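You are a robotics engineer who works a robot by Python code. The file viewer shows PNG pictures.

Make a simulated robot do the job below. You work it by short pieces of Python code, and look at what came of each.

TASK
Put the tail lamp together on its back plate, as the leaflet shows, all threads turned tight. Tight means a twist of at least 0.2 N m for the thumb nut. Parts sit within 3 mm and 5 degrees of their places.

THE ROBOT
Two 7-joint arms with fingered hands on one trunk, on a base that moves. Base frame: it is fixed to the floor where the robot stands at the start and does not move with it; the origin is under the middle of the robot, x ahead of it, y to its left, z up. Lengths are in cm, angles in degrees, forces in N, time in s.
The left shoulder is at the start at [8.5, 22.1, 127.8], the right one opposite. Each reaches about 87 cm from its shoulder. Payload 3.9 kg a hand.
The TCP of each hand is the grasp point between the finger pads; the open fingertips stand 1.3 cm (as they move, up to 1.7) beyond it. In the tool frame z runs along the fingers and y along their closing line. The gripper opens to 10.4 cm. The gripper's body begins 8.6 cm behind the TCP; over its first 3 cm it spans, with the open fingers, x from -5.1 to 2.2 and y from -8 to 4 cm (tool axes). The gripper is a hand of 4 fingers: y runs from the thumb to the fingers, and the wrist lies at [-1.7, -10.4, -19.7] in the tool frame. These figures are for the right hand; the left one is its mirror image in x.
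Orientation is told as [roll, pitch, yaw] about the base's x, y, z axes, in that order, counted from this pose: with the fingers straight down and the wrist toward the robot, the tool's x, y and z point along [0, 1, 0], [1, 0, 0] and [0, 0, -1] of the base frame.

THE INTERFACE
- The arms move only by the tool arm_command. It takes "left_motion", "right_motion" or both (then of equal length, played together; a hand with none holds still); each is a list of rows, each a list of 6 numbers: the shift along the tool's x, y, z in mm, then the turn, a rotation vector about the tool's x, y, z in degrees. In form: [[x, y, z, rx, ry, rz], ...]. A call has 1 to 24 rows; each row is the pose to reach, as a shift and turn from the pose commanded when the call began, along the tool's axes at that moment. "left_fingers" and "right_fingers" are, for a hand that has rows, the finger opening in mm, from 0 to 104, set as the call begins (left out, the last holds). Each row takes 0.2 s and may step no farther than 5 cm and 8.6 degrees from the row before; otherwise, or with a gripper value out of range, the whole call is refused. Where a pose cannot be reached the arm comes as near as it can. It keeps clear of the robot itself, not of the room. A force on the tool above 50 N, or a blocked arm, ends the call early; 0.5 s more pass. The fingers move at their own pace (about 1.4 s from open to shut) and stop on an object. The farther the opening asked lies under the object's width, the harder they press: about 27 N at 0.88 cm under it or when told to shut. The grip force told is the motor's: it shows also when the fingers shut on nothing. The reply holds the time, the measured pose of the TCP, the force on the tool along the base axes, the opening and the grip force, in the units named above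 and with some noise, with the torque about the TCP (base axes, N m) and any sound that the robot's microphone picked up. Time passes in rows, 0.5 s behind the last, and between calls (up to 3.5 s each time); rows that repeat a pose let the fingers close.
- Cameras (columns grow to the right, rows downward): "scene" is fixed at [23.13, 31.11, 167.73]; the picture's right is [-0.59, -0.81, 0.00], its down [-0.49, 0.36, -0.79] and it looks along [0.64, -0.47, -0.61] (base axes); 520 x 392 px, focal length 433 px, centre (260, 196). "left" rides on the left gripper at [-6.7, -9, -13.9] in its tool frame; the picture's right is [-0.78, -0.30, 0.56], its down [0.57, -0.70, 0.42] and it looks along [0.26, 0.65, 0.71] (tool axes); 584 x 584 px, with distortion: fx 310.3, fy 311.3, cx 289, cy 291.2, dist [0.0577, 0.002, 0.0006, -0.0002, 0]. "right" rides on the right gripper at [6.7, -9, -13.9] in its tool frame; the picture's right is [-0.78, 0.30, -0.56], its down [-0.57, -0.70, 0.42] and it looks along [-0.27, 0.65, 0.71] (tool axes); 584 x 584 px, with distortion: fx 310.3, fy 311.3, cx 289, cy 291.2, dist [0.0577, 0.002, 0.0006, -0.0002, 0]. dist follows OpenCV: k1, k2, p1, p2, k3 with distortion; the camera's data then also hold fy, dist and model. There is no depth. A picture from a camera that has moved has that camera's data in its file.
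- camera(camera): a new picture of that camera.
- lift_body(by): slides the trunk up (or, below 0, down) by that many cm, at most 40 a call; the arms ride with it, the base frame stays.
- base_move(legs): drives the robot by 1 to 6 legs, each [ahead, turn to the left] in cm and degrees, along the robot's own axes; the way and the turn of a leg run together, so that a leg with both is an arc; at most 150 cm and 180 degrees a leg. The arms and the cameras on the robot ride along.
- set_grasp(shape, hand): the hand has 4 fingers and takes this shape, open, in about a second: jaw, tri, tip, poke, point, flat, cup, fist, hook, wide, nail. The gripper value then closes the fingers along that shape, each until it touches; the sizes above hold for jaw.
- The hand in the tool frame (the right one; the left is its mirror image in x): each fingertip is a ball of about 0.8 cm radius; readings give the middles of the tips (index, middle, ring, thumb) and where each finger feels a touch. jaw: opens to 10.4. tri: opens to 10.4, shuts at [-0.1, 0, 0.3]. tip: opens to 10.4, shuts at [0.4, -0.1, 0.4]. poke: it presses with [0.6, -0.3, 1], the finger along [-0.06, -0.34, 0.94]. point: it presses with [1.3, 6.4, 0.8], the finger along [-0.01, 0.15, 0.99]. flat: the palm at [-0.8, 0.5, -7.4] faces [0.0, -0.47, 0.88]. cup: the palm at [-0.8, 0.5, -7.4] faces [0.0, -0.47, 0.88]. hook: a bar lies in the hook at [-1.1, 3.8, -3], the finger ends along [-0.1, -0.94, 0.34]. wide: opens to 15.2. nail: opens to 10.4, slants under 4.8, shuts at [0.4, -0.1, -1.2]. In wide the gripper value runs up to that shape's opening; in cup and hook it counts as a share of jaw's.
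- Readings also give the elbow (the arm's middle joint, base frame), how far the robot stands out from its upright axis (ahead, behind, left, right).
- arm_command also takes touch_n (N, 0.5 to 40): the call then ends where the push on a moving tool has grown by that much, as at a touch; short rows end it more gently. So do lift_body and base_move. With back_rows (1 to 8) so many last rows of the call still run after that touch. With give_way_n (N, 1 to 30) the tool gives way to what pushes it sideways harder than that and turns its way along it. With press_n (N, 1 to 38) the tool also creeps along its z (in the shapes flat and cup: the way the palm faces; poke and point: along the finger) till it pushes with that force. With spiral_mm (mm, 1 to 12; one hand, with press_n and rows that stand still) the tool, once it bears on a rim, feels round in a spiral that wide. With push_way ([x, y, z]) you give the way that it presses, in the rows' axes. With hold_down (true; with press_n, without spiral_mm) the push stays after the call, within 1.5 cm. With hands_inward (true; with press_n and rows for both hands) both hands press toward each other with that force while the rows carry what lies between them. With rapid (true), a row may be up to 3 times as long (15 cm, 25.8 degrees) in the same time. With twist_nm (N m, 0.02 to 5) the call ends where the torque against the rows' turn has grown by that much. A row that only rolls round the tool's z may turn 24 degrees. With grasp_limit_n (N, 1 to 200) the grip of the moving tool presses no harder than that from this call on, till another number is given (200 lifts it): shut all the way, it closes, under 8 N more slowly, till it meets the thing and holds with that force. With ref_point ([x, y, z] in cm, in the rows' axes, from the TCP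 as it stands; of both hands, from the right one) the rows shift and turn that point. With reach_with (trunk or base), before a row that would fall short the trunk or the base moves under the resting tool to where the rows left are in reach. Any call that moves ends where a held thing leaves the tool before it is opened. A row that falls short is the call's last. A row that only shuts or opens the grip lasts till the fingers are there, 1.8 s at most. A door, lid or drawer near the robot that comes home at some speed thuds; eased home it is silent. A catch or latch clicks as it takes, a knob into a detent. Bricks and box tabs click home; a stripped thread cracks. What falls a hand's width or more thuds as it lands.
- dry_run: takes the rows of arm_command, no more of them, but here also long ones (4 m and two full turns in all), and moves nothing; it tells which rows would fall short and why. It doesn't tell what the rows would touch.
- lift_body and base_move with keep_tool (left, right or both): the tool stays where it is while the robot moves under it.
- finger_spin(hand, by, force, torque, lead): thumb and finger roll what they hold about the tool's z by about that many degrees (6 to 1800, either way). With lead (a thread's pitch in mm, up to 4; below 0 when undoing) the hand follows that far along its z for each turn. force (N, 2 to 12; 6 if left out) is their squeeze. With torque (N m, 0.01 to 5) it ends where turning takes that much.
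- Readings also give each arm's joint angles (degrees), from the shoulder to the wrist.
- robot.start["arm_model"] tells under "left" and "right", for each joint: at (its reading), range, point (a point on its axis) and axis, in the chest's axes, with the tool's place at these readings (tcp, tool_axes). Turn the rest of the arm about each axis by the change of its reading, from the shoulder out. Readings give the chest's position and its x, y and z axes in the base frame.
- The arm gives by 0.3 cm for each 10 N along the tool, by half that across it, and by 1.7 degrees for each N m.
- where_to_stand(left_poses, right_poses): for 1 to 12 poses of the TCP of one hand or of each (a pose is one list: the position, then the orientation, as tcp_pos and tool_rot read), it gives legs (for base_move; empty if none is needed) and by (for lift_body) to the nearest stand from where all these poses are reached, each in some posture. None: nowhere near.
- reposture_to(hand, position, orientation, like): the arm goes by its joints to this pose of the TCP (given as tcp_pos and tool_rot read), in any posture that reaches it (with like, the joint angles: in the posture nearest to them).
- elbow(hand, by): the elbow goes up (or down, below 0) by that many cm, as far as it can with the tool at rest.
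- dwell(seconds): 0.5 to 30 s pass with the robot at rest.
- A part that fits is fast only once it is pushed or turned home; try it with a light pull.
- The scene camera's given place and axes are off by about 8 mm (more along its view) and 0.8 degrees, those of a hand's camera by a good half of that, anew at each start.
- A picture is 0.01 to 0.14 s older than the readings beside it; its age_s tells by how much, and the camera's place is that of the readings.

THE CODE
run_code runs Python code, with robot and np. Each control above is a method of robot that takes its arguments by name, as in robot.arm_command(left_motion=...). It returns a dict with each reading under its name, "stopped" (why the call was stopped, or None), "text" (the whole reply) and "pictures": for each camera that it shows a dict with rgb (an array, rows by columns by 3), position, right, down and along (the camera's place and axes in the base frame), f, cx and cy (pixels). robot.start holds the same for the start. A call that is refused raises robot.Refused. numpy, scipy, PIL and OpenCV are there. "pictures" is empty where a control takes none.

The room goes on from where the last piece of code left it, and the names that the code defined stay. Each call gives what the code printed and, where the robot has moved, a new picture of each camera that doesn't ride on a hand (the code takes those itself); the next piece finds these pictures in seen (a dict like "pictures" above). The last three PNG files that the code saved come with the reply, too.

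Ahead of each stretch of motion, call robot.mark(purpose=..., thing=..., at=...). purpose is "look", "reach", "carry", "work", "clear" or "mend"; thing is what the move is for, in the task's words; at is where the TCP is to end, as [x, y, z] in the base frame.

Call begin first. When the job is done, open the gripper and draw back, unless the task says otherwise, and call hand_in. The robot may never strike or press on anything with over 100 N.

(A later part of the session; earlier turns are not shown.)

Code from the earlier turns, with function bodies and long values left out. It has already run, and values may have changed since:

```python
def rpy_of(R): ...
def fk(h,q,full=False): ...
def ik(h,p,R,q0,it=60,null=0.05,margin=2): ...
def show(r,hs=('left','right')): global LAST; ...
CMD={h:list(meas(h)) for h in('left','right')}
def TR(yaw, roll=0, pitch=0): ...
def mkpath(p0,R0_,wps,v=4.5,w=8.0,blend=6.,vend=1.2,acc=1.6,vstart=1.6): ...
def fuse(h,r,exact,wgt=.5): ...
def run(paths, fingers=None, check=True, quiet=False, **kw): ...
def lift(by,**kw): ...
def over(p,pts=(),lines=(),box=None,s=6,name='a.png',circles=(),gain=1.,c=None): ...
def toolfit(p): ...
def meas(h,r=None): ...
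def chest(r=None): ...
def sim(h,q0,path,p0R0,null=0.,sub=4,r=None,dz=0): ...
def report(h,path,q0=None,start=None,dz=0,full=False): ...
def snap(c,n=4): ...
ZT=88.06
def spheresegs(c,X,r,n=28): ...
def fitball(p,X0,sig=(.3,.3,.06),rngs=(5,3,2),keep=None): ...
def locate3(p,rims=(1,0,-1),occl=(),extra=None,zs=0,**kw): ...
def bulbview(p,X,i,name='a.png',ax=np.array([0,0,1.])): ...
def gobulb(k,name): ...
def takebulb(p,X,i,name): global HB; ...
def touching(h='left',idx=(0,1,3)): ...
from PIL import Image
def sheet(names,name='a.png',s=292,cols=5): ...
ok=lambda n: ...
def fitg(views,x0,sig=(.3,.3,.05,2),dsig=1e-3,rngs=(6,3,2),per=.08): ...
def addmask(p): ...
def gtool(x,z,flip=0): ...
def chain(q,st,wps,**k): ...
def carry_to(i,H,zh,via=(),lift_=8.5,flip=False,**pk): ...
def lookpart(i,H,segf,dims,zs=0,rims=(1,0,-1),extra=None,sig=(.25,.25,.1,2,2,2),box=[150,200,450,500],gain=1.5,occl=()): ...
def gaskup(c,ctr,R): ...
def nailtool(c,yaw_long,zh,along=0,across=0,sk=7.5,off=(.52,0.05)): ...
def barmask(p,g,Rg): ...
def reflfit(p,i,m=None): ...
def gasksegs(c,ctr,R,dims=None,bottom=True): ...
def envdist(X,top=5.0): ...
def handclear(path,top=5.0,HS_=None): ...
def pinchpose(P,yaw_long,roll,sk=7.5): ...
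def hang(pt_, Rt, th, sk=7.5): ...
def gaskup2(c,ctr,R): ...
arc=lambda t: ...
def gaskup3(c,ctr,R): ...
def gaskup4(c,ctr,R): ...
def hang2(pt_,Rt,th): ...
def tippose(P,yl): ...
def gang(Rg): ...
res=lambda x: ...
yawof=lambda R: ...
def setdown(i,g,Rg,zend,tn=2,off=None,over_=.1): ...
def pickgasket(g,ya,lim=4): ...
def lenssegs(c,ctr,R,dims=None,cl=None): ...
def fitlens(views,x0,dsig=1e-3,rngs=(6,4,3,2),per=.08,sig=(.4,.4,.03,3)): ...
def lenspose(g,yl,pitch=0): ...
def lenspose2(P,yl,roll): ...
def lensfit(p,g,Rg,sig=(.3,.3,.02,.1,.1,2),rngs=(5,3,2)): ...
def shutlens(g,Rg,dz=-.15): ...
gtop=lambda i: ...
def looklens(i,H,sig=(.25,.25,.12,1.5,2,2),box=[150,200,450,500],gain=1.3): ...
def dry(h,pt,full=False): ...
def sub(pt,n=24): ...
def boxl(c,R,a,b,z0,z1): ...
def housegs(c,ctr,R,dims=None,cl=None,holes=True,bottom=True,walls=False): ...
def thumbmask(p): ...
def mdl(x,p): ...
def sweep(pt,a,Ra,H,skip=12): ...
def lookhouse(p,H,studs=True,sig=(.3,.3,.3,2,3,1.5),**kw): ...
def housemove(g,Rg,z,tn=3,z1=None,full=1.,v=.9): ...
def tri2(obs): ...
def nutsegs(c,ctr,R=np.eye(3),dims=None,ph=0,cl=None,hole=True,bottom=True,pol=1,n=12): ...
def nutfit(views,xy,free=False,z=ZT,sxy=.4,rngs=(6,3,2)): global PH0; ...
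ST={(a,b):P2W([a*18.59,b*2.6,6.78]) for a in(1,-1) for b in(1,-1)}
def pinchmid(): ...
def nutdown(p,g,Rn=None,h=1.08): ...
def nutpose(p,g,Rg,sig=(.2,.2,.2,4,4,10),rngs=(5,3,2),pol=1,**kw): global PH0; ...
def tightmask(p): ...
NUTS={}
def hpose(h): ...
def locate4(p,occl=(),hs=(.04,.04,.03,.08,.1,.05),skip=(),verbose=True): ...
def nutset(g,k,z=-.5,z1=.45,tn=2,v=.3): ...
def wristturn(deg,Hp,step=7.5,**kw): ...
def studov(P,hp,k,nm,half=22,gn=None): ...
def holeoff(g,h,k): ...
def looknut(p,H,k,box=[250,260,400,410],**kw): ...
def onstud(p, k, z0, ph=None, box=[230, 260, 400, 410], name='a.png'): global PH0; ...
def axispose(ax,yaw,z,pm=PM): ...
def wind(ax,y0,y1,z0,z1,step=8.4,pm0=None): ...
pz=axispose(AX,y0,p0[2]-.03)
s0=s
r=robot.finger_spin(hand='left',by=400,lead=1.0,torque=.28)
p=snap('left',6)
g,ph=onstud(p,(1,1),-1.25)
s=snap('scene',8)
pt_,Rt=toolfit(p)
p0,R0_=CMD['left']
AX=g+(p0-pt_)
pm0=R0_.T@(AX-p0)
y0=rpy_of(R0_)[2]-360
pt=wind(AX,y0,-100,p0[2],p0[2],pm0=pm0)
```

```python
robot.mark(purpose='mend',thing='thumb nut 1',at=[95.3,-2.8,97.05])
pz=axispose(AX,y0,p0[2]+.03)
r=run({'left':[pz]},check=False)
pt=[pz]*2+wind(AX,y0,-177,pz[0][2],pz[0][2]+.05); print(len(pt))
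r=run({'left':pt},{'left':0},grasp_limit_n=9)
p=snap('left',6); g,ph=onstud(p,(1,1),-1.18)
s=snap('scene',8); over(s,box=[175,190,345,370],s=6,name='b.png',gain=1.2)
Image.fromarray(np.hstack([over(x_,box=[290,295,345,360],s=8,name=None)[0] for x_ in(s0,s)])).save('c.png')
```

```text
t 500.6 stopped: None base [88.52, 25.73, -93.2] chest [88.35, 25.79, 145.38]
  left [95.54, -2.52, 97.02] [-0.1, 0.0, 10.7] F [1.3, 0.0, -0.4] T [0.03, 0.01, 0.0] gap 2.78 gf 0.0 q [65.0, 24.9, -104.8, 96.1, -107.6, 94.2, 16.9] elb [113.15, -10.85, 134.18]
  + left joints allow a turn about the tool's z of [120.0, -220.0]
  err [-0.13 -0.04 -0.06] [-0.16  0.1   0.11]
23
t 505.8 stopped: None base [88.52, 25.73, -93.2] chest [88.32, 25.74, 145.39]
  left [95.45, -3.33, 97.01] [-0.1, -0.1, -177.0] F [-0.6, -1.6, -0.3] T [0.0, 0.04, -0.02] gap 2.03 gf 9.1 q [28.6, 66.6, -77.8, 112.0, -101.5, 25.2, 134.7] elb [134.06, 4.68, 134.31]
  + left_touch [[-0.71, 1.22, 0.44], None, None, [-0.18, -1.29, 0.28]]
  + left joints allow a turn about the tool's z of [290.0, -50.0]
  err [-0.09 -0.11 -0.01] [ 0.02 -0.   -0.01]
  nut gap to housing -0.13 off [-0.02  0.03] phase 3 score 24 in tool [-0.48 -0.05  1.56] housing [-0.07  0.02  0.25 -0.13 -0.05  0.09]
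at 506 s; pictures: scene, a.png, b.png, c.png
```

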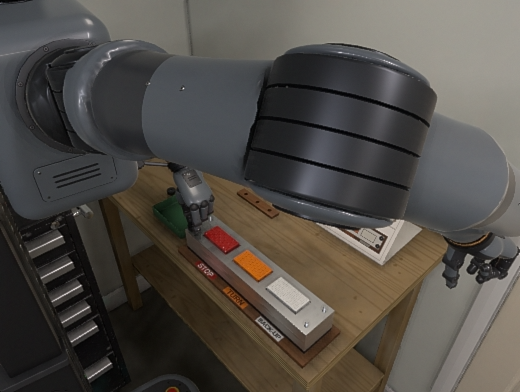

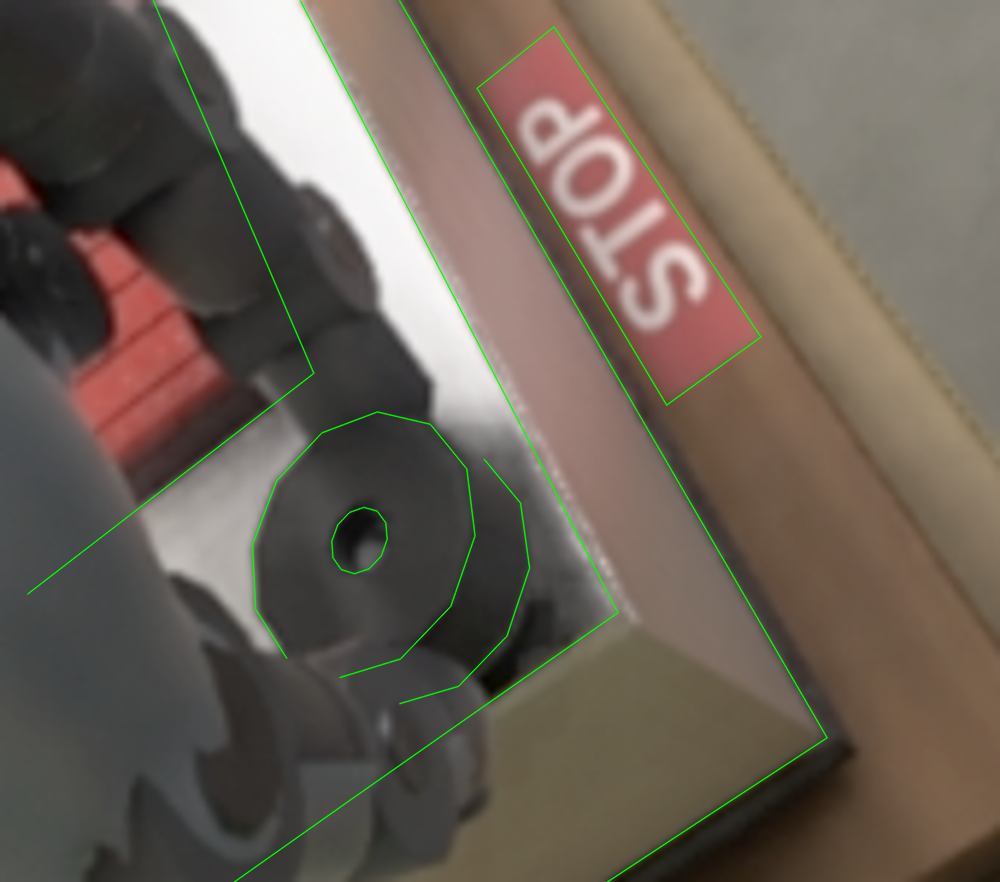

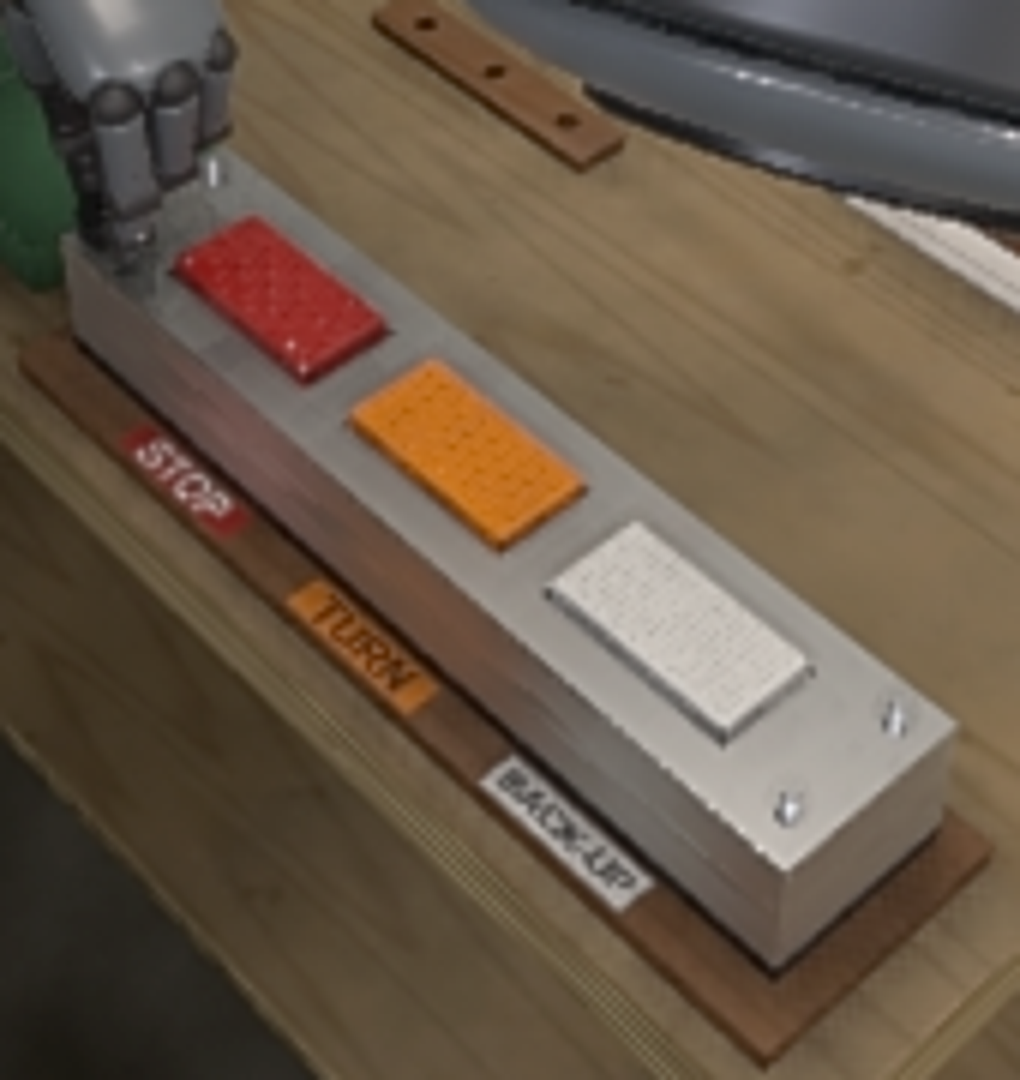

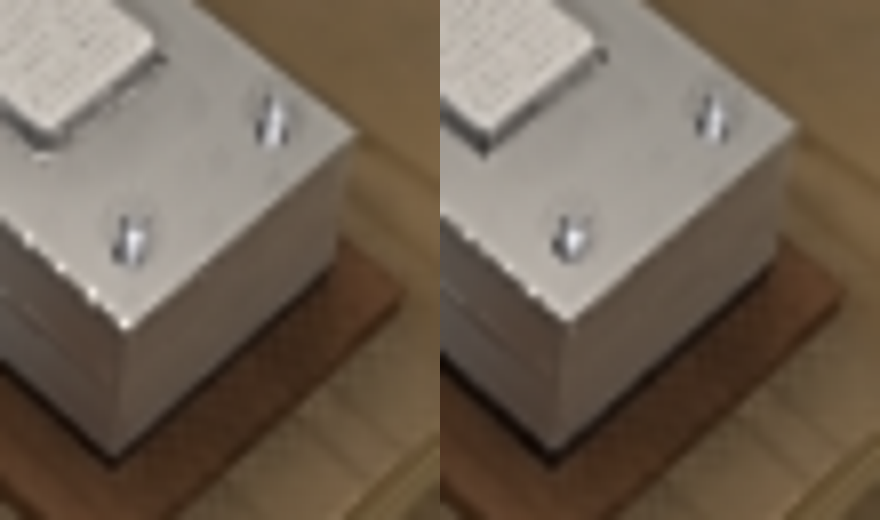

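```python
NUTS[(1,1)]=1
a,Ra=CMD['left']; PMZ=np.array([-.435,-.13,.35]); N2=np.r_[120.27,-8.6,ZT]
def ypath(p0,y0,wps,**pk):
    # waypoints (pos,yaw) with unwrapped yaw; long turns are split
    W=[];pp,yy=np.array(p0,float),y0
    for q_,y_ in wps:
        n=int(abs(y_-yy)//100)+1
        for i in range(1,n+1): W.append((pp+(np.array(q_,float)-pp)*i/n,TR(yy+(y_-yy)*i/n)))
        pp,yy=np.array(q_,float),y_
    return mkpath(p0,CMD['left'][1] if np.allclose(p0,CMD['left'][0]) else TR(y0),W,**pk)
for yn in(-171,-201,-231):
    Rn=TR(yn); gn=N2+[0,0,1.08]-Rn@PMZ
    pt=ypath(a,-177,[(a+[0,0,3.5],-177),((108,-8,100),(yn-177)/2),(gn+[-1,0,7],yn),(gn,yn)]); print('to nut2',yn,end=' '); qn=report('left',pt)
    for via,yv in(((110,-20,100),-170),((110,-20,100),-150),((100,-20,100),-170),((100,-24,100),-190)):
        e=ST[(-1,-1)]+[0,0,1.4]
        pt=ypath(gn,yn,[(gn+[0,0,5],yn),(via,yv),((80,-19,101),-140),(e+[0,0,2],-125),(e,-125)]); print('    ',via,yv,end=' '); q_=report('left',pt,q0=qn,start=(gn,Rn))
```

```text
to nut2 -171 left rows 10 link-axis dist {'chest': 31.3, 'studs': 24.0, 'bench': 15.7, 'leaf': 37.3} min elbow z 134.7 ikerr 0.0 margins [69 61 70 26 61 78 34] end q [  3  73 -59  82 -41  36  59] elb [137.  13. 135.]
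     (110, -20, 100) -170 left rows 19 link-axis dist {'chest': 25.5, 'studs': 22.3, 'bench': 17.2, 'leaf': 27.8} min elbow z 117.0 ikerr 24.5 margins [67  2 61 44  1 51  1] end q [   1  -20  -39   83 -163   55  171] elb [ 98.  15. 119.]
     (110, -20, 100) -150 left rows 19 link-axis dist {'chest': 25.5, 'studs': 22.3, 'bench': 17.2, 'leaf': 29.8} min elbow z 117.0 ikerr 24.5 margins [67  2 57 41  1 51  1] end q [   1  -20  -39   83 -163   55  171] elb [ 98.  15. 119.]
     (100, -20, 100) -170 left rows 19 link-axis dist {'chest': 25.6, 'studs': 22.3, 'bench': 17.2, 'leaf': 26.7} min elbow z 117.0 ikerr 24.6 margins [67  2 62 46  1 51  1] end q [   1  -20  -39   83 -163   55  171] elb [ 98.  15. 119.]
     (100, -24, 100) -190 left rows 20 link-axis dist {'chest': 25.6, 'studs': 22.3, 'bench': 17.3, 'leaf': 20.7} min elbow z 117.0 ikerr 24.5 margins [67  2 61 47  1 51  1] end q [   1  -20  -39   83 -163   55  171] elb [ 98.  15. 119.]
to nut2 -201 left rows 10 link-axis dist {'chest': 34.8, 'studs': 24.0, 'bench': 15.6, 'leaf': 33.9} min elbow z 133.9 ikerr 0.0 margins [82 65 70 27 61 60 34] end q [ 16  69 -68  74 -53  54  47] elb [135.   9. 134.]
     (110, -20, 100) -170 left rows 19 link-axis dist {'chest': 25.5, 'studs': 22.3, 'bench': 17.2, 'leaf': 27.8} min elbow z 117.0 ikerr 24.5 margins [67  2 60 44  1 51  1] end q [   1  -20  -39   83 -163   55  171] elb [ 98.  15. 119.]
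     (110, -20, 100) -150 left rows 22 link-axis dist {'chest': 25.6, 'studs': 22.3, 'bench': 17.2, 'leaf': 29.8} min elbow z 117.0 ikerr 24.6 margins [67  2 55 41  1 51  1] end q [   1  -20  -39   83 -163   55  171] elb [ 98.  15. 119.]
     (100, -20, 100) -170 left rows 19 link-axis dist {'chest': 25.6, 'studs': 22.3, 'bench': 17.2, 'leaf': 26.5} min elbow z 117.0 ikerr 24.6 margins [67  2 63 46  1 51  1] end q [   1  -20  -39   83 -163   55  171] elb [ 98.  15. 119.]
     (100, -24, 100) -190 left rows 20 link-axis dist {'chest': 25.6, 'studs': 22.3, 'bench': 17.2, 'leaf': 20.7} min elbow z 117.0 ikerr 24.5 margins [67  2 61 47  1 51  1] end q [   1  -20  -39   83 -163   55  171] elb [ 98.  15. 119.]
to nut2 -231 left rows 12 link-axis dist {'chest': 35.5, 'studs': 23.8, 'bench': 15.6, 'leaf': 28.7} min elbow z 133.3 ikerr 0.0 margins [92 69 69 27 61 46 34] end q [ 26  64 -74  69 -66  67  34] elb [134.   5. 133.]
     (110, -20, 100) -170 left rows 23 link-axis dist {'chest': 25.6, 'studs': 22.3, 'bench': 17.2, 'leaf': 27.8} min elbow z 117.0 ikerr 24.5 margins [67  2 60 44  1 46  1] end q [   1  -20  -39   83 -163   55  171] elb [ 98.  15. 119.]
     (110, -20, 100) -150 left rows 25 link-axis dist {'chest': 25.5, 'studs': 22.3, 'bench': 17.2, 'leaf': 29.3} min elbow z 117.0 ikerr 24.5 margins [67  2 56 41  1 46  1] end q [   1  -20  -39   83 -163   55  171] elb [ 98.  15. 119.]
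     (100, -20, 100) -170 left rows 21 link-axis dist {'chest': 25.6, 'studs': 22.3, 'bench': 17.2, 'leaf': 25.9} min elbow z 117.0 ikerr 24.5 margins [67  2 65 46  1 46  1] end q [   1  -20  -39   83 -163   55  171] elb [ 98.  15. 119.]
     (100, -24, 100) -190 left rows 21 link-axis dist {'chest': 25.7, 'studs': 22.3, 'bench': 17.2, 'leaf': 20.2} min elbow z 117.0 ikerr 24.6 margins [67  2 62 47  1 46  1] end q [   1  -20  -39   83 -163   55  171] elb [ 98.  15. 119.]
at 506 s; pictures: none, as the robot has not moved
```

```python
for yn in(-141,-111,-81):
  for via,yv in(((114,-12,100),-170),((120,-12,99),-165),((122,-14,99),-150)):
    Rn=TR(yn); gn=N2+[0,0,1.08]-Rn@PMZ
    pt=ypath(a,-177,[(a+[0,0,3.5],-177),(via,yv),(gn+[0,0,3],yn),(gn,yn)]); print('to nut2',yn,via,end=' '); qn=report('left',pt)
    e=ST[(-1,-1)]+[0,0,1.4]
    pt=ypath(gn,yn,[(gn+[0,0,5],yn),((106,-18,100),min(yn,-95) if yn>-120 else -120),((80,-19,101),-115),(e+[0,0,2],-115),(e,-115)]); print('      ',end=' '); q_=report('left',pt,q0=qn,start=(gn,Rn))
```

```text
to nut2 -141 (114, -12, 100) left rows 12 link-axis dist {'chest': 27.3, 'studs': 23.9, 'bench': 15.7, 'leaf': 36.6} min elbow z 134.7 ikerr 0.0 margins [54 61 69 26 61 85 34] end q [-11  72 -49  91 -33  15  69] elb [137.  18. 135.]
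       left rows 19 link-axis dist {'chest': 28.2, 'studs': 22.3, 'bench': 17.2, 'leaf': 34.4} min elbow z 127.2 ikerr 0.0 margins [ 52  14  49  23 130  44  80] end q [ 53  -8 -97  69  13 -66  91] elb [ 99.  -3. 127.]
to nut2 -141 (120, -12, 99) left rows 12 link-axis dist {'chest': 27.3, 'studs': 23.9, 'bench': 15.7, 'leaf': 37.8} min elbow z 134.9 ikerr 0.0 margins [54 59 70 26 61 84 34] end q [-10  73 -50  91 -30  14  67] elb [137.  18. 135.]
       left rows 19 link-axis dist {'chest': 28.2, 'studs': 22.3, 'bench': 17.2, 'leaf': 34.4} min elbow z 126.6 ikerr 0.0 margins [ 53  14  51  23 133  44  81] end q [ 51  -8 -95  68  12 -67  90] elb [ 99.  -3. 127.]
to nut2 -141 (122, -14, 99) left rows 12 link-axis dist {'chest': 27.2, 'studs': 23.9, 'bench': 15.7, 'leaf': 38.3} min elbow z 134.6 ikerr 0.0 margins [53 59 69 26 61 88 34] end q [-11  72 -48  91 -34  15  70] elb [137.  18. 135.]
       left rows 19 link-axis dist {'chest': 28.2, 'studs': 22.3, 'bench': 17.2, 'leaf': 34.4} min elbow z 127.5 ikerr 0.0 margins [ 52  14  48  23 128  45  78] end q [ 54  -8 -97  69  14 -66  92] elb [ 99.  -3. 128.]
to nut2 -111 (114, -12, 100) left rows 15 link-axis dist {'chest': 23.8, 'studs': 24.0, 'bench': 15.7, 'leaf': 36.6} min elbow z 133.6 ikerr 0.0 margins [43 60 70 26 61 86 34] end q [-22  68 -41  98 -34  -7  87] elb [136.  22. 134.]
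       left rows 19 link-axis dist {'chest': 24.8, 'studs': 22.3, 'bench': 17.2, 'leaf': 35.0} min elbow z 122.1 ikerr 0.0 margins [ 42  11  61  21 130  42  82] end q [ 38 -11 -85  66   0 -67  79] elb [ 99.   2. 123.]
to nut2 -111 (120, -12, 99) left rows 16 link-axis dist {'chest': 23.7, 'studs': 23.9, 'bench': 15.7, 'leaf': 37.8} min elbow z 133.2 ikerr 0.0 margins [41 59 70 26 61 84 34] end q [-23  67 -39 100 -27  -8  78] elb [136.  23. 133.]
       left rows 19 link-axis dist {'chest': 24.8, 'studs': 22.3, 'bench': 17.2, 'leaf': 35.0} min elbow z 121.3 ikerr 0.0 margins [ 40  11  63  21 137  42  90] end q [ 36 -11 -83  65  -2 -67  76] elb [ 99.   2. 123.]
to nut2 -111 (122, -14, 99) left rows 15 link-axis dist {'chest': 23.8, 'studs': 23.9, 'bench': 15.7, 'leaf': 38.3} min elbow z 133.5 ikerr 0.0 margins [42 59 70 26 61 88 34] end q [-22  67 -40  99 -31  -8  83] elb [136.  22. 133.]
       left rows 19 link-axis dist {'chest': 24.8, 'studs': 22.3, 'bench': 17.2, 'leaf': 35.0} min elbow z 121.8 ikerr 0.0 margins [ 41  11  62  21 133  42  85] end q [ 38 -11 -84  65   0 -67  78] elb [ 99.   2. 123.]
to nut2 -81 (114, -12, 100) left rows 19 link-axis dist {'chest': 22.3, 'studs': 23.9, 'bench': 15.6, 'leaf': 36.6} min elbow z 133.1 ikerr 0.0 margins [46 59 70 26 61 78 34] end q [-18  68 -50 105 -30 -35 108] elb [136.  21. 133.]
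       left rows 19 link-axis dist {'chest': 23.2, 'studs': 22.3, 'bench': 17.2, 'leaf': 36.0} min elbow z 121.4 ikerr 0.0 margins [ 46  11  63  21 135  42  64] end q [ 36 -11 -83  65  -2 -67  77] elb [ 99.   2. 123.]
to nut2 -81 (120, -12, 99) left rows 20 link-axis dist {'chest': 22.0, 'studs': 23.9, 'bench': 15.6, 'leaf': 37.8} min elbow z 130.8 ikerr 0.0 margins [37 59 70 26 61 80 34] end q [-26  59 -38 105 -26 -33  93] elb [134.  25. 131.]
       left rows 19 link-axis dist {'chest': 23.1, 'studs': 22.3, 'bench': 17.2, 'leaf': 36.0} min elbow z 120.0 ikerr 0.0 margins [ 36   9  66  21 138  43  78] end q [ 32 -13 -80  64  -6 -67  73] elb [ 99.   4. 122.]
to nut2 -81 (122, -14, 99) left rows 19 link-axis dist {'chest': 22.1, 'studs': 23.9, 'bench': 15.6, 'leaf': 38.3} min elbow z 131.7 ikerr 0.0 margins [40 59 70 26 61 79 34] end q [-23  63 -42 105 -28 -34  99] elb [135.  24. 132.]
       left rows 19 link-axis dist {'chest': 23.2, 'studs': 22.3, 'bench': 17.2, 'leaf': 36.0} min elbow z 120.5 ikerr 0.0 margins [ 40  10  65  21 137  43  72] end q [ 34 -12 -81  64  -4 -67  74] elb [ 99.   3. 122.]
at 506 s; pictures: none, as the robot has not moved
```

```python
yn=-111; Rn=TR(yn); gn=N2+[0,0,1.08]-Rn@PMZ
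pt=ypath(a,-177,[(a+[0,0,3.5],-177),((114,-11,99.5),-160),(gn+[0,0,3],yn),(gn,yn)]); qn=report('left',pt)
for k in((-1,-1),(-1,1)):
    e=axispose(ST[k],-105,98.2)[0]
    pt=ypath(gn,yn,[(gn+[0,0,5],yn),((106,-18,100),-108),((80,-19,101),-105),(e+[0,0,2],-105),(e,-105)]); q_=report('left',pt,q0=qn,start=(gn,Rn))
    w1=wind(ST[k],-105,-290,98.2,97.2); qe=report('left',w1,q0=q_,start=(e,TR(-105)),full=(k==(-1,-1)))
    w2=wind(ST[k],-290,-105,97.2,97.2); q2=report('left',w2,q0=qe,start=w1[-1])
    qe=report('left',w1,q0=q2,start=w2[-1]); q2=report('left',w2,q0=qe,start=w1[-1])
```

```text
left rows 14 link-axis dist {'chest': 23.8, 'studs': 23.9, 'bench': 15.7, 'leaf': 38.0} min elbow z 133.8 ikerr 0.0 margins [43 60 70 26 61 88 34] end q [-21  68 -41  98 -37  -7  91] elb [137.  22. 134.]
left rows 19 link-axis dist {'chest': 24.8, 'studs': 22.1, 'bench': 17.2, 'leaf': 35.4} min elbow z 121.7 ikerr 0.0 margins [ 43   8  61  21 127  36  78] end q [ 38 -14 -85  62  -1 -73  87] elb [ 98.   2. 123.]
left rows 23 link-axis dist {'chest': 40.1, 'studs': 22.2, 'bench': 23.4, 'leaf': 23.8} min elbow z 123.4 ikerr 21.6 margins [102   1  50  17  61  23  46] end q [  67  -15  -76   30   90  -91 -125] elb [ 94.  -5. 134.]
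[ 59. -12.  98.] [ 39. -11. -86.  66.   0. -69.  81.] 0.0 elb [ 99.   1. 123.] wr [ 65.  -3. 118.]
[ 59. -12.  98.] [ 41.  -8. -87.  69.   3. -64.  75.] 0.0 elb [100.   0. 124.] wr [ 66.  -4. 118.]
[ 59. -13.  98.] [ 42.  -6. -87.  71.   6. -59.  68.] 0.0 elb [101.  -1. 124.] wr [ 67.  -5. 118.]
[ 59. -13.  98.] [ 44.  -4. -88.  72.  11. -54.  61.] 0.0 elb [102.  -2. 124.] wr [ 68.  -7. 118.]
[ 59. -13.  98.] [ 47.  -2. -89.  73.  16. -49.  53.] 0.0 elb [102.  -3. 125.] wr [ 69.  -8. 118.]
[ 59. -13.  98.] [ 50.  -1. -90.  74.  23. -44.  45.] 0.0 elb [103.  -4. 126.] wr [ 69.  -9. 118.]
[ 59. -13.  98.] [ 53.   0. -91.  74.  32. -39.  36.] 0.0 elb [103.  -5. 128.] wr [ 70. -11. 118.]
[ 59. -13.  98.] [ 58.   1. -93.  73.  42. -35.  26.] 0.0 elb [102.  -6. 129.] wr [ 70. -12. 118.]
[ 59. -13.  98.] [ 62.   0. -96.  71.  55. -31.  13.] 0.0 elb [101.  -7. 131.] wr [ 69. -14. 117.]
[ 59. -13.  98.] [ 66.  -1. -96.  69.  71. -29.  -5.] 0.0 elb [100.  -8. 132.] wr [ 69. -15. 117.]
[ 59. -13.  98.] [ 67.  -3. -93.  64.  85. -33. -25.] 0.0 elb [ 99.  -8. 133.] wr [ 69. -17. 117.]
[ 59. -13.  98.] [ 66.  -6. -89.  58.  93. -39. -42.] 0.0 elb [ 98.  -7. 132.] wr [ 68. -18. 117.]
[ 59. -12.  98.] [ 65. -11. -85.  50.  99. -47. -57.] 0.0 elb [ 96.  -6. 132.] wr [ 67. -19. 117.]
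[ 59. -12.  98.] [ 66. -17. -80.  37. 102. -54. -72.] 0.0 elb [ 93.  -4. 133.] wr [ 66. -20. 117.]
[ 59. -12.  98.] [ 66. -22. -69.  20.  97. -63. -87.] 9.0 elb [ 91.  -3. 134.] wr [ 70. -25. 117.]
[ 59. -12.  98.] [ 63. -22. -67.  31.  90. -68. -88.] 2.6 elb [ 92.  -2. 132.] wr [ 66. -21. 118.]
[ 59. -12.  97.] [ 63. -18. -68.  31.  90. -72. -93.] 8.8 elb [ 93.  -3. 132.] wr [ 69. -24. 117.]
[ 59. -12.  97.] [ 63. -17. -69.  31.  90. -76. -99.] 12.0 elb [ 94.  -4. 132.] wr [ 69. -25. 117.]
[ 59. -12.  97.] [  64.  -16.  -70.   31.   90.  -80. -104.] 14.4 elb [ 94.  -4. 132.] wr [ 70. -25. 118.]
[ 59. -12.  97.] [  65.  -16.  -71.   31.   90.  -83. -109.] 16.4 elb [ 94.  -4. 133.] wr [ 70. -26. 118.]
[ 59. -12.  97.] [  65.  -16.  -73.   31.   90.  -86. -114.] 18.2 elb [ 94.  -5. 133.] wr [ 70. -26. 118.]
[ 59. -12.  97.] [  66.  -15.  -75.   31.   90.  -89. -120.] 20.0 elb [ 94.  -5. 133.] wr [ 70. -26. 119.]
[ 59. -12.  97.] [  67.  -15.  -77.   31.   90.  -92. -125.] 21.6 elb [ 94.  -5. 134.] wr [ 70. -26. 119.]
left rows 23 link-axis dist {'chest': 36.8, 'studs': 21.1, 'bench': 23.2, 'leaf': 23.8} min elbow z 121.2 ikerr 19.7 margins [93  1 64 21 72 25 50] end q [ 27 -18 -76  57 -14 -69  79] elb [ 97.   7. 122.]
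left rows 23 link-axis dist {'chest': 36.7, 'studs': 22.2, 'bench': 23.4, 'leaf': 24.0} min elbow z 121.2 ikerr 20.4 margins [94  1 65 17 69 24 47] end q [  66  -15  -77   32   90  -90 -124] elb [ 94.  -5. 133.]
left rows 23 link-axis dist {'chest': 36.8, 'studs': 21.1, 'bench': 23.3, 'leaf': 24.5} min elbow z 121.2 ikerr 18.5 margins [93  1 64 21 72 25 51] end q [ 27 -18 -76  57 -14 -69  79] elb [ 97.   7. 122.]
left rows 19 link-axis dist {'chest': 24.8, 'studs': 23.3, 'bench': 17.2, 'leaf': 35.3} min elbow z 121.1 ikerr 0.0 margins [ 43   7  57  21 127  33  78] end q [ 33 -15 -89  65  -5 -77  90] elb [ 98.   4. 122.]
left rows 23 link-axis dist {'chest': 38.6, 'studs': 21.3, 'bench': 23.0, 'leaf': 19.3} min elbow z 122.3 ikerr 28.1 margins [95  1 46  1 59 23 48] end q [  66  -19  -77   29   90  -91 -123] elb [ 92.  -3. 133.]
left rows 23 link-axis dist {'chest': 50.4, 'studs': 23.7, 'bench': 24.3, 'leaf': 19.0} min elbow z 132.6 ikerr 151.8 margins [ 1  1 11  1  1  1  1] end q [ 169  -22 -123   86  163    4  101] elb [ 83.  13. 163.]
left rows 23 link-axis dist {'chest': 51.0, 'studs': 21.3, 'bench': 23.2, 'leaf': 19.3} min elbow z 133.6 ikerr 41.7 margins [ 1  1 12  1  1 23 41] end q [  69  -22  -76   13   90  -91 -130] elb [ 91.  -3. 134.]
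left rows 23 link-axis dist {'chest': 51.1, 'studs': 24.2, 'bench': 23.2, 'leaf': 18.7} min elbow z 133.9 ikerr 152.5 margins [ 1  1 11  1  1  1  1] end q [ 169  -22 -123   86  163    4  101] elb [ 83.  13. 163.]
at 506 s; pictures: none, as the robot has not moved
```

```python
def rng_scan(k,dz,q0,y_mid=-140,z=97.6):
    e=axispose(ST[k],y_mid,z); c,C=chest(); c=c+[0,0,dz]; q,er=ik('left',C.T@(e[0]-c),C.T@e[1],q0,it=80,null=0); out=[]
    for y1 in(-40,-300):
        w=wind(ST[k],y_mid,y1,z,z,step=5); o=sim('left',list(q),w,e,dz=dz); last=y_mid; ys=np.linspace(y_mid,y1,len(w)+1)[1:]; ql=q
        for y_,(qq,er,s_,el,wr) in zip(ys,o):
            if er>.2 or qq[1]<-12 or qq[3]<25: break
            last=y_; ql=qq
        out.append((round(last),ql.astype(int).tolist()))
    return out
for k in((-1,-1),(-1,1)):
    for dz in(0,-6,-12,-16):
        for q0 in([47,-2,-89,73,16,-49,53],[70,0,-100,80,30,-45,70]):
            print(k,dz,rng_scan(k,dz,q0))
```

```text
(-1, -1) 0 [(-115, [39, -10, -86, 65, 0, -66, 79]), (-210, [64, -11, -84, 48, 98, -47, -58])]
(-1, -1) 0 [(-105, [54, -11, -99, 65, 16, -71, 101]), (-180, [86, -6, -123, 69, 60, -6, 41])]
(-1, -1) -6 [(-105, [42, -11, -83, 72, 2, -81, 85]), (-225, [69, -11, -75, 49, 99, -62, -69])]
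(-1, -1) -6 [(-95, [60, -11, -94, 72, 22, -84, 107]), (-225, [75, -11, -84, 48, 113, -57, -71])]
(-1, -1) -12 [(-105, [47, -10, -80, 81, 6, -89, 84]), (-235, [73, -11, -68, 51, 99, -73, -74])]
(-1, -1) -12 [(-90, [67, -10, -90, 79, 29, -93, 111]), (-235, [80, -10, -77, 50, 112, -68, -76])]
(-1, -1) -16 [(-100, [51, -11, -77, 83, 9, -96, 87]), (-240, [75, -11, -63, 52, 98, -80, -75])]
(-1, -1) -16 [(-85, [73, -10, -86, 81, 35, -99, 115]), (-240, [82, -9, -72, 51, 112, -74, -77])]
(-1, 1) 0 [(-115, [34, -11, -89, 69, -3, -71, 82]), (-215, [66, -9, -89, 58, 98, -43, -53])]
(-1, 1) 0 [(-115, [53, -10, -102, 72, 14, -70, 98]), (-190, [90, -10, -127, 72, 55, 0, 45])]
(-1, 1) -6 [(-110, [38, -11, -87, 77, 0, -83, 84]), (-230, [68, -10, -79, 59, 98, -60, -65])]
(-1, 1) -6 [(-105, [59, -10, -97, 80, 19, -83, 104]), (-230, [77, -10, -88, 58, 113, -53, -68])]
(-1, 1) -12 [(-110, [44, -11, -83, 86, 4, -91, 83]), (-240, [71, -10, -71, 61, 98, -72, -70])]
(-1, 1) -12 [(-100, [66, -10, -92, 86, 26, -92, 108]), (-245, [81, -11, -79, 55, 113, -69, -78])]
(-1, 1) -16 [(-110, [48, -11, -81, 90, 7, -96, 82]), (-245, [73, -11, -66, 62, 98, -79, -71])]
(-1, 1) -16 [(-95, [70, -10, -88, 89, 31, -99, 112]), (-250, [83, -11, -74, 56, 113, -76, -79])]
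at 506 s; pictures: none, as the robot has not moved
```

```python
for via,yv in(((114,-10,103),-160),((118,-10,104),-165),((120,-9,104),-170)):
    ptA=ypath(a,-177,[(a+[0,0,3.5],-177),(via,yv),(gn+[0,0,15],yn)]); qn=report('left',ptA)
    qn=report('left',mkpath(gn+[0,0,3],Rn,[(gn,Rn)]),q0=qn,start=(gn+[0,0,3],Rn),dz=-12)
    e=axispose(ST[(-1,-1)],-108,98.2)[0]
    pt=ypath(gn,yn,[(gn+[0,0,4.5],yn),((110,-20,95),-108),((85,-22,97),-108),((66,-19,101),-108),(e+[0,0,2.5],-108),(e,-108)]); q_=report('left',pt,q0=qn,start=(gn,Rn),dz=-12); handclear(pt[2:-3],6.4)
```

```text
left rows 14 link-axis dist {'chest': 34.7, 'studs': 23.9, 'bench': 24.8, 'leaf': 38.3} min elbow z 135.2 ikerr 0.0 margins [12 47 69 17 61 88 34] end q [-53  93  -8 126 -18 -12  87] elb [139.  22. 148.]
left rows 3 link-axis dist {'chest': 23.8, 'studs': 33.1, 'bench': 15.7, 'leaf': 42.7} min elbow z 132.8 ikerr 0.0 margins [ 17  55 125  19 144 101  85] end q [-41  88 -21 122 -19 -13  84] elb [139.  22. 133.]
left rows 19 link-axis dist {'chest': 24.8, 'studs': 17.4, 'bench': 17.3, 'leaf': 30.9} min elbow z 112.6 ikerr 0.0 margins [ 10  13  67  10 144  23  82] end q [ 47  -9 -79  83   6 -88  81] elb [ 99.  -2. 114.]
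  hand clearance {'table': 8.1, 'refl': 6.0, 'board': 8.9, 'stud': 7.0, 'leaf': 9.8, 'wall': 27.1}
left rows 15 link-axis dist {'chest': 34.7, 'studs': 23.9, 'bench': 24.8, 'leaf': 38.4} min elbow z 135.2 ikerr 0.0 margins [12 43 70 14 61 88 34] end q [-53  86  -7 129   0 -16  63] elb [139.  24. 146.]
left rows 3 link-axis dist {'chest': 23.4, 'studs': 33.1, 'bench': 15.7, 'leaf': 42.7} min elbow z 130.7 ikerr 0.0 margins [ 15  61 129  15 162  98 109] end q [-44  82 -17 125  -1 -16  61] elb [138.  24. 131.]
left rows 19 link-axis dist {'chest': 23.5, 'studs': 16.5, 'bench': 17.3, 'leaf': 30.9} min elbow z 111.0 ikerr 0.0 margins [ 11  12  69  10 147  23  94] end q [ 43 -10 -77  82   3 -88  77] elb [ 99.  -0. 113.]
  hand clearance {'table': 8.1, 'refl': 6.0, 'board': 8.9, 'stud': 7.0, 'leaf': 9.8, 'wall': 27.1}
left rows 16 link-axis dist {'chest': 34.7, 'studs': 23.9, 'bench': 24.8, 'leaf': 38.4} min elbow z 135.2 ikerr 0.0 margins [13 40 70 11 61 84 34] end q [-52  78  -4 132  16 -21  42] elb [138.  27. 143.]
left rows 3 link-axis dist {'chest': 22.7, 'studs': 33.1, 'bench': 15.7, 'leaf': 42.7} min elbow z 128.2 ikerr 0.0 margins [ 15  70 134  12 148  93 130] end q [-45  74 -12 128  13 -21  40] elb [137.  27. 128.]
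left rows 19 link-axis dist {'chest': 20.3, 'studs': 15.7, 'bench': 15.8, 'leaf': 30.9} min elbow z 109.3 ikerr 0.0 margins [ 13   9  72   8 144  23  98] end q [ 39 -12 -74  81  -1 -88  73] elb [ 98.   1. 112.]
  hand clearance {'table': 8.1, 'refl': 6.0, 'board': 8.9, 'stud': 7.0, 'leaf': 9.8, 'wall': 27.1}
at 506 s; pictures: none, as the robot has not moved
```

```python
def jpath(q0,q1,dz=0,n=12):
    c,C=chest(); c=c+[0,0,dz]; out=[]
    for t in np.linspace(0,1,n+1):
        pp,RR=fk('left',np.array(q0)+(np.array(q1)-q0)*t); out.append((C@pp+c,C@RR))
    return out
def ikw(p_,R_,q0,dz=0):
    c,C=chest(); c=c+[0,0,dz]; return ik('left',C.T@(p_-c),C.T@R_,q0,it=80,null=0)
qa=report('left',mkpath(a,Ra,[(a+[0,0,4],Ra)]))
for yn in(-111,-81):
  Rn=TR(yn); gn=N2+[0,0,1.08]-Rn@PMZ
  for q0 in([30,100,-100,125,-45,-25,130],[50,105,-120,125,-45,-25,135]):
    qb,er=ikw(gn+[0,0,15],Rn,q0); print(yn,qb.round(0),round(er,2)); J=jpath(qa,qb); print('   ',[tuple(x_.round(0)) for x_,_ in J[::3]],'tilt',[round(np.degrees(np.arccos(-R_[2,2]))) for _,R_ in J[::3]])
    qn=report('left',mkpath(gn+[0,0,3],Rn,[(gn,Rn)]),q0=list(qb),start=(gn+[0,0,3],Rn),dz=-12)
    e=axispose(ST[(-1,-1)],-100,98.2)[0]
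    pt=ypath(gn,yn,[(gn+[0,0,4.5],yn),((110,-20,95),-100),((85,-22,97),-100),((66,-19,101),-100),(e+[0,0,2.5],-100),(e,-100)]); q_=report('left',pt,q0=qn,start=(gn,Rn),dz=-12)
```

```text
left rows 3 link-axis dist {'chest': 35.4, 'studs': 23.7, 'bench': 24.5, 'leaf': 38.2} min elbow z 135.0 ikerr 0.0 margins [95 75 69 24 61 86 32] end q [  30   71  -75  119 -102   28  139] elb [135.   5. 137.]
-111 [ 31. 110. -95. 123. -66. -13. 147.] 0.0
code277:12: RuntimeWarning: invalid value encountered in arccos
  qb,er=ikw(gn+[0,0,15],Rn,q0); print(yn,qb.round(0),round(er,2)); J=jpath(qa,qb); print('   ',[tuple(x_.round(0)) for x_,_ in J[::3]],'tilt',[round(np.degrees(np.arccos(-R_[2,2]))) for _,R_ in J[::3]])
Traceback (most recent call last):
  File "code277", line 12, in <module>
    qb,er=ikw(gn+[0,0,15],Rn,q0); print(yn,qb.round(0),round(er,2)); J=jpath(qa,qb); print('   ',[tuple(x_.round(0)) for x_,_ in J[::3]],'tilt',[round(np.degrees(np.arccos(-R_[2,2]))) for _,R_ in J[::3]])
                                                                                                                                                 ~~~~~^^^^^^^^^^^^^^^^^^^^^^^^^^^^^^^^^
ValueError: cannot convert float NaN to integer
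at 506 s; pictures: none, as the robot has not moved
```

```python
for yn in(-111,-81):
  Rn=TR(yn); gn=N2+[0,0,1.08]-Rn@PMZ
  for q0 in([30,100,-100,125,-45,-25,130],[50,105,-120,125,-45,-25,135]):
    qb,er=ikw(gn+[0,0,15],Rn,q0); print(yn,qb.round(0),round(er,2)); J=jpath(qa,qb); print('   ',[x_.round(0).tolist() for x_,_ in J[::3]],'tilt',[round(np.degrees(np.arccos(min(1,-R_[2,2])))) for _,R_ in J[::3]])
    qn=report('left',mkpath(gn+[0,0,3],Rn,[(gn,Rn)]),q0=list(qb),start=(gn+[0,0,3],Rn),dz=-12)
    e=axispose(ST[(-1,-1)],-100,98.2)[0]
    pt=ypath(gn,yn,[(gn+[0,0,4.5],yn),((110,-20,95),-100),((85,-22,97),-100),((66,-19,101),-100),(e+[0,0,2.5],-100),(e,-100)]); q_=report('left',pt,q0=qn,start=(gn,Rn),dz=-12)
```

```text
-111 [ 31. 110. -95. 123. -66. -13. 147.] 0.0
    [[96.0, -3.0, 101.0], [100.0, -4.0, 101.0], [106.0, -5.0, 102.0], [112.0, -7.0, 103.0], [121.0, -9.0, 104.0]] tilt [0, 4, 6, 4, 0]
left rows 3 link-axis dist {'chest': 23.9, 'studs': 33.1, 'bench': 15.7, 'leaf': 42.7} min elbow z 138.4 ikerr 0.0 margins [96 38 50 22 97 99 25] end q [ 30 104 -96 118 -66 -15 146] elb [139.  13. 138.]
left rows 19 link-axis dist {'chest': 24.8, 'studs': 19.5, 'bench': 17.3, 'leaf': 31.4} min elbow z 122.2 ikerr 0.0 margins [96 16 50 11 97 25 25] end q [ 70  -6 -91  84  29 -87 105] elb [ 97.  -8. 122.]
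-111 [  51.  110. -116.  123.  -68.  -13.  147.] 0.0
    [[96.0, -3.0, 101.0], [100.0, -4.0, 101.0], [106.0, -5.0, 101.0], [113.0, -7.0, 103.0], [121.0, -9.0, 104.0]] tilt [0, 4, 5, 4, 0]
left rows 3 link-axis dist {'chest': 23.9, 'studs': 33.1, 'bench': 15.7, 'leaf': 42.7} min elbow z 138.9 ikerr 0.0 margins [115  38  30  22  95  98  22] end q [  49  103 -116  117  -68  -16  149] elb [138.  12. 139.]
left rows 19 link-axis dist {'chest': 24.8, 'studs': 19.5, 'bench': 17.3, 'leaf': 31.4} min elbow z 127.1 ikerr 0.0 margins [86 17 29 12 95 31 23] end q [ 81  -5 -97  86  40 -82 113] elb [ 96.  -9. 127.]
-81 [  31.  107. -103.  135.  -27.  -42.  129.] 0.0
    [[96.0, -3.0, 101.0], [96.0, -3.0, 104.0], [99.0, -6.0, 106.0], [108.0, -10.0, 105.0], [121.0, -9.0, 104.0]] tilt [0, 12, 17, 12, 0]
left rows 3 link-axis dist {'chest': 22.3, 'studs': 28.5, 'bench': 15.6, 'leaf': 41.9} min elbow z 136.7 ikerr 0.0 margins [ 96  42  43  10 135  71  40] end q [  30  100 -103  129  -28  -43  131] elb [139.  12. 137.]
left rows 19 link-axis dist {'chest': 23.3, 'studs': 19.4, 'bench': 17.2, 'leaf': 31.4} min elbow z 122.5 ikerr 0.0 margins [ 96  16  44   6 132  25  42] end q [ 70  -6 -91  85  30 -87 106] elb [ 97.  -8. 122.]
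-81 [  50.  106. -123.  135.  -29.  -42.  130.] 0.0
    [[96.0, -3.0, 101.0], [96.0, -3.0, 104.0], [100.0, -6.0, 105.0], [108.0, -9.0, 105.0], [121.0, -9.0, 104.0]] tilt [0, 11, 15, 11, 0]
left rows 3 link-axis dist {'chest': 22.3, 'studs': 28.5, 'bench': 15.6, 'leaf': 41.9} min elbow z 137.4 ikerr 0.0 margins [114  42  23  11 133  70  37] end q [  48  100 -123  129  -30  -44  134] elb [138.  11. 137.]
left rows 19 link-axis dist {'chest': 23.3, 'studs': 19.4, 'bench': 17.2, 'leaf': 31.4} min elbow z 127.2 ikerr 0.0 margins [ 86  17  23   7 122  31  39] end q [ 81  -5 -97  86  40 -82 114] elb [ 96.  -9. 127.]
at 506 s; pictures: none, as the robot has not moved
```

```python
yn=-111; Rn=TR(yn); gn=N2+[0,0,1.08]-Rn@PMZ
robot.mark(purpose='clear',thing='thumb nut 1',at=[float(x) for x in a+[0,0,4]])
r=run({'left':[(a,Ra)]+mkpath(a,Ra,[(a+[0,0,4],Ra)])},{'left':35},check=False)
robot.mark(purpose='reach',thing='thumb nut 2',at=[float(x) for x in gn+[0,0,3]])
r=robot.reposture_to(hand='left',position=[float(x) for x in gn+[0,0,15]],orientation=[0,0,yn],like=[31,110,-95,123,-66,-13,147]); show(r,['left']); fuse('left',r,(gn+[0,0,15],Rn))
s=snap('scene',8); S7=s
r=lift(-12)
p=snap('left',6); n2=nutfit([p],N2[:2])
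over(p,lines=n2[2][0],box=[150,200,450,500],s=3.4,gain=1.4); over(s,box=[175,190,345,370],s=6,name='b.png',gain=1.2)
```

```text
t 507.9 stopped: None base [88.52, 25.73, -93.2] chest [88.35, 25.77, 145.39]
  left [95.42, -3.16, 101.08] [-0.1, -0.1, -177.1] F [-0.3, 0.1, -0.2] T [-0.01, 0.05, -0.01] gap 3.54 gf 0.1 q [30.1, 71.1, -75.0, 119.2, -102.9, 28.5, 140.0] elb [135.14, 5.13, 136.18]
  + left joints allow a turn about the tool's z of [290.0, -50.0]
  err [-0.15  0.14  0.05] [ 0.04  0.01 -0.11]
t 509.9 stopped: None base [88.52, 25.73, -93.2] chest [88.45, 25.81, 145.36]
  left [120.6, -8.99, 104.5] [-0.1, 0.2, -111.0] F [0.0, -0.2, 0.1] T [0.0, -0.01, -0.01] gap 3.54 gf 0.0 q [22.6, 110.0, -86.0, 123.1, -64.5, -12.5, 145.6] elb [138.28, 14.55, 152.78]
t 511.9 stopped: None base [88.52, 25.73, -93.2] chest [88.41, 25.79, 133.51]
  left [120.58, -8.99, 92.55] [-0.1, 0.1, -111.1] F [-0.1, -0.3, -0.1] T [0.01, -0.02, 0.01] gap 3.54 gf 0.2 q [30.2, 109.9, -94.0, 123.0, -65.0, -12.5, 145.5] elb [138.1, 14.38, 141.04]
  right [41.66, -24.01, 102.29] [-0.1, -0.1, -104.0] F [-0.1, -0.4, -0.2] T [0.02, -0.02, -0.01] gap 3.28 gf 0.1 q [91.1, 100.2, -121.6, 98.8, -102.9, 22.9, -140.3] elb [38.27, 13.66, 142.54]
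  nut [120.43  -8.68] phase 12 dims [1.33 1.6  0.33 0.55] score 31
at 512 s; pictures: scene, a.png, b.png
```

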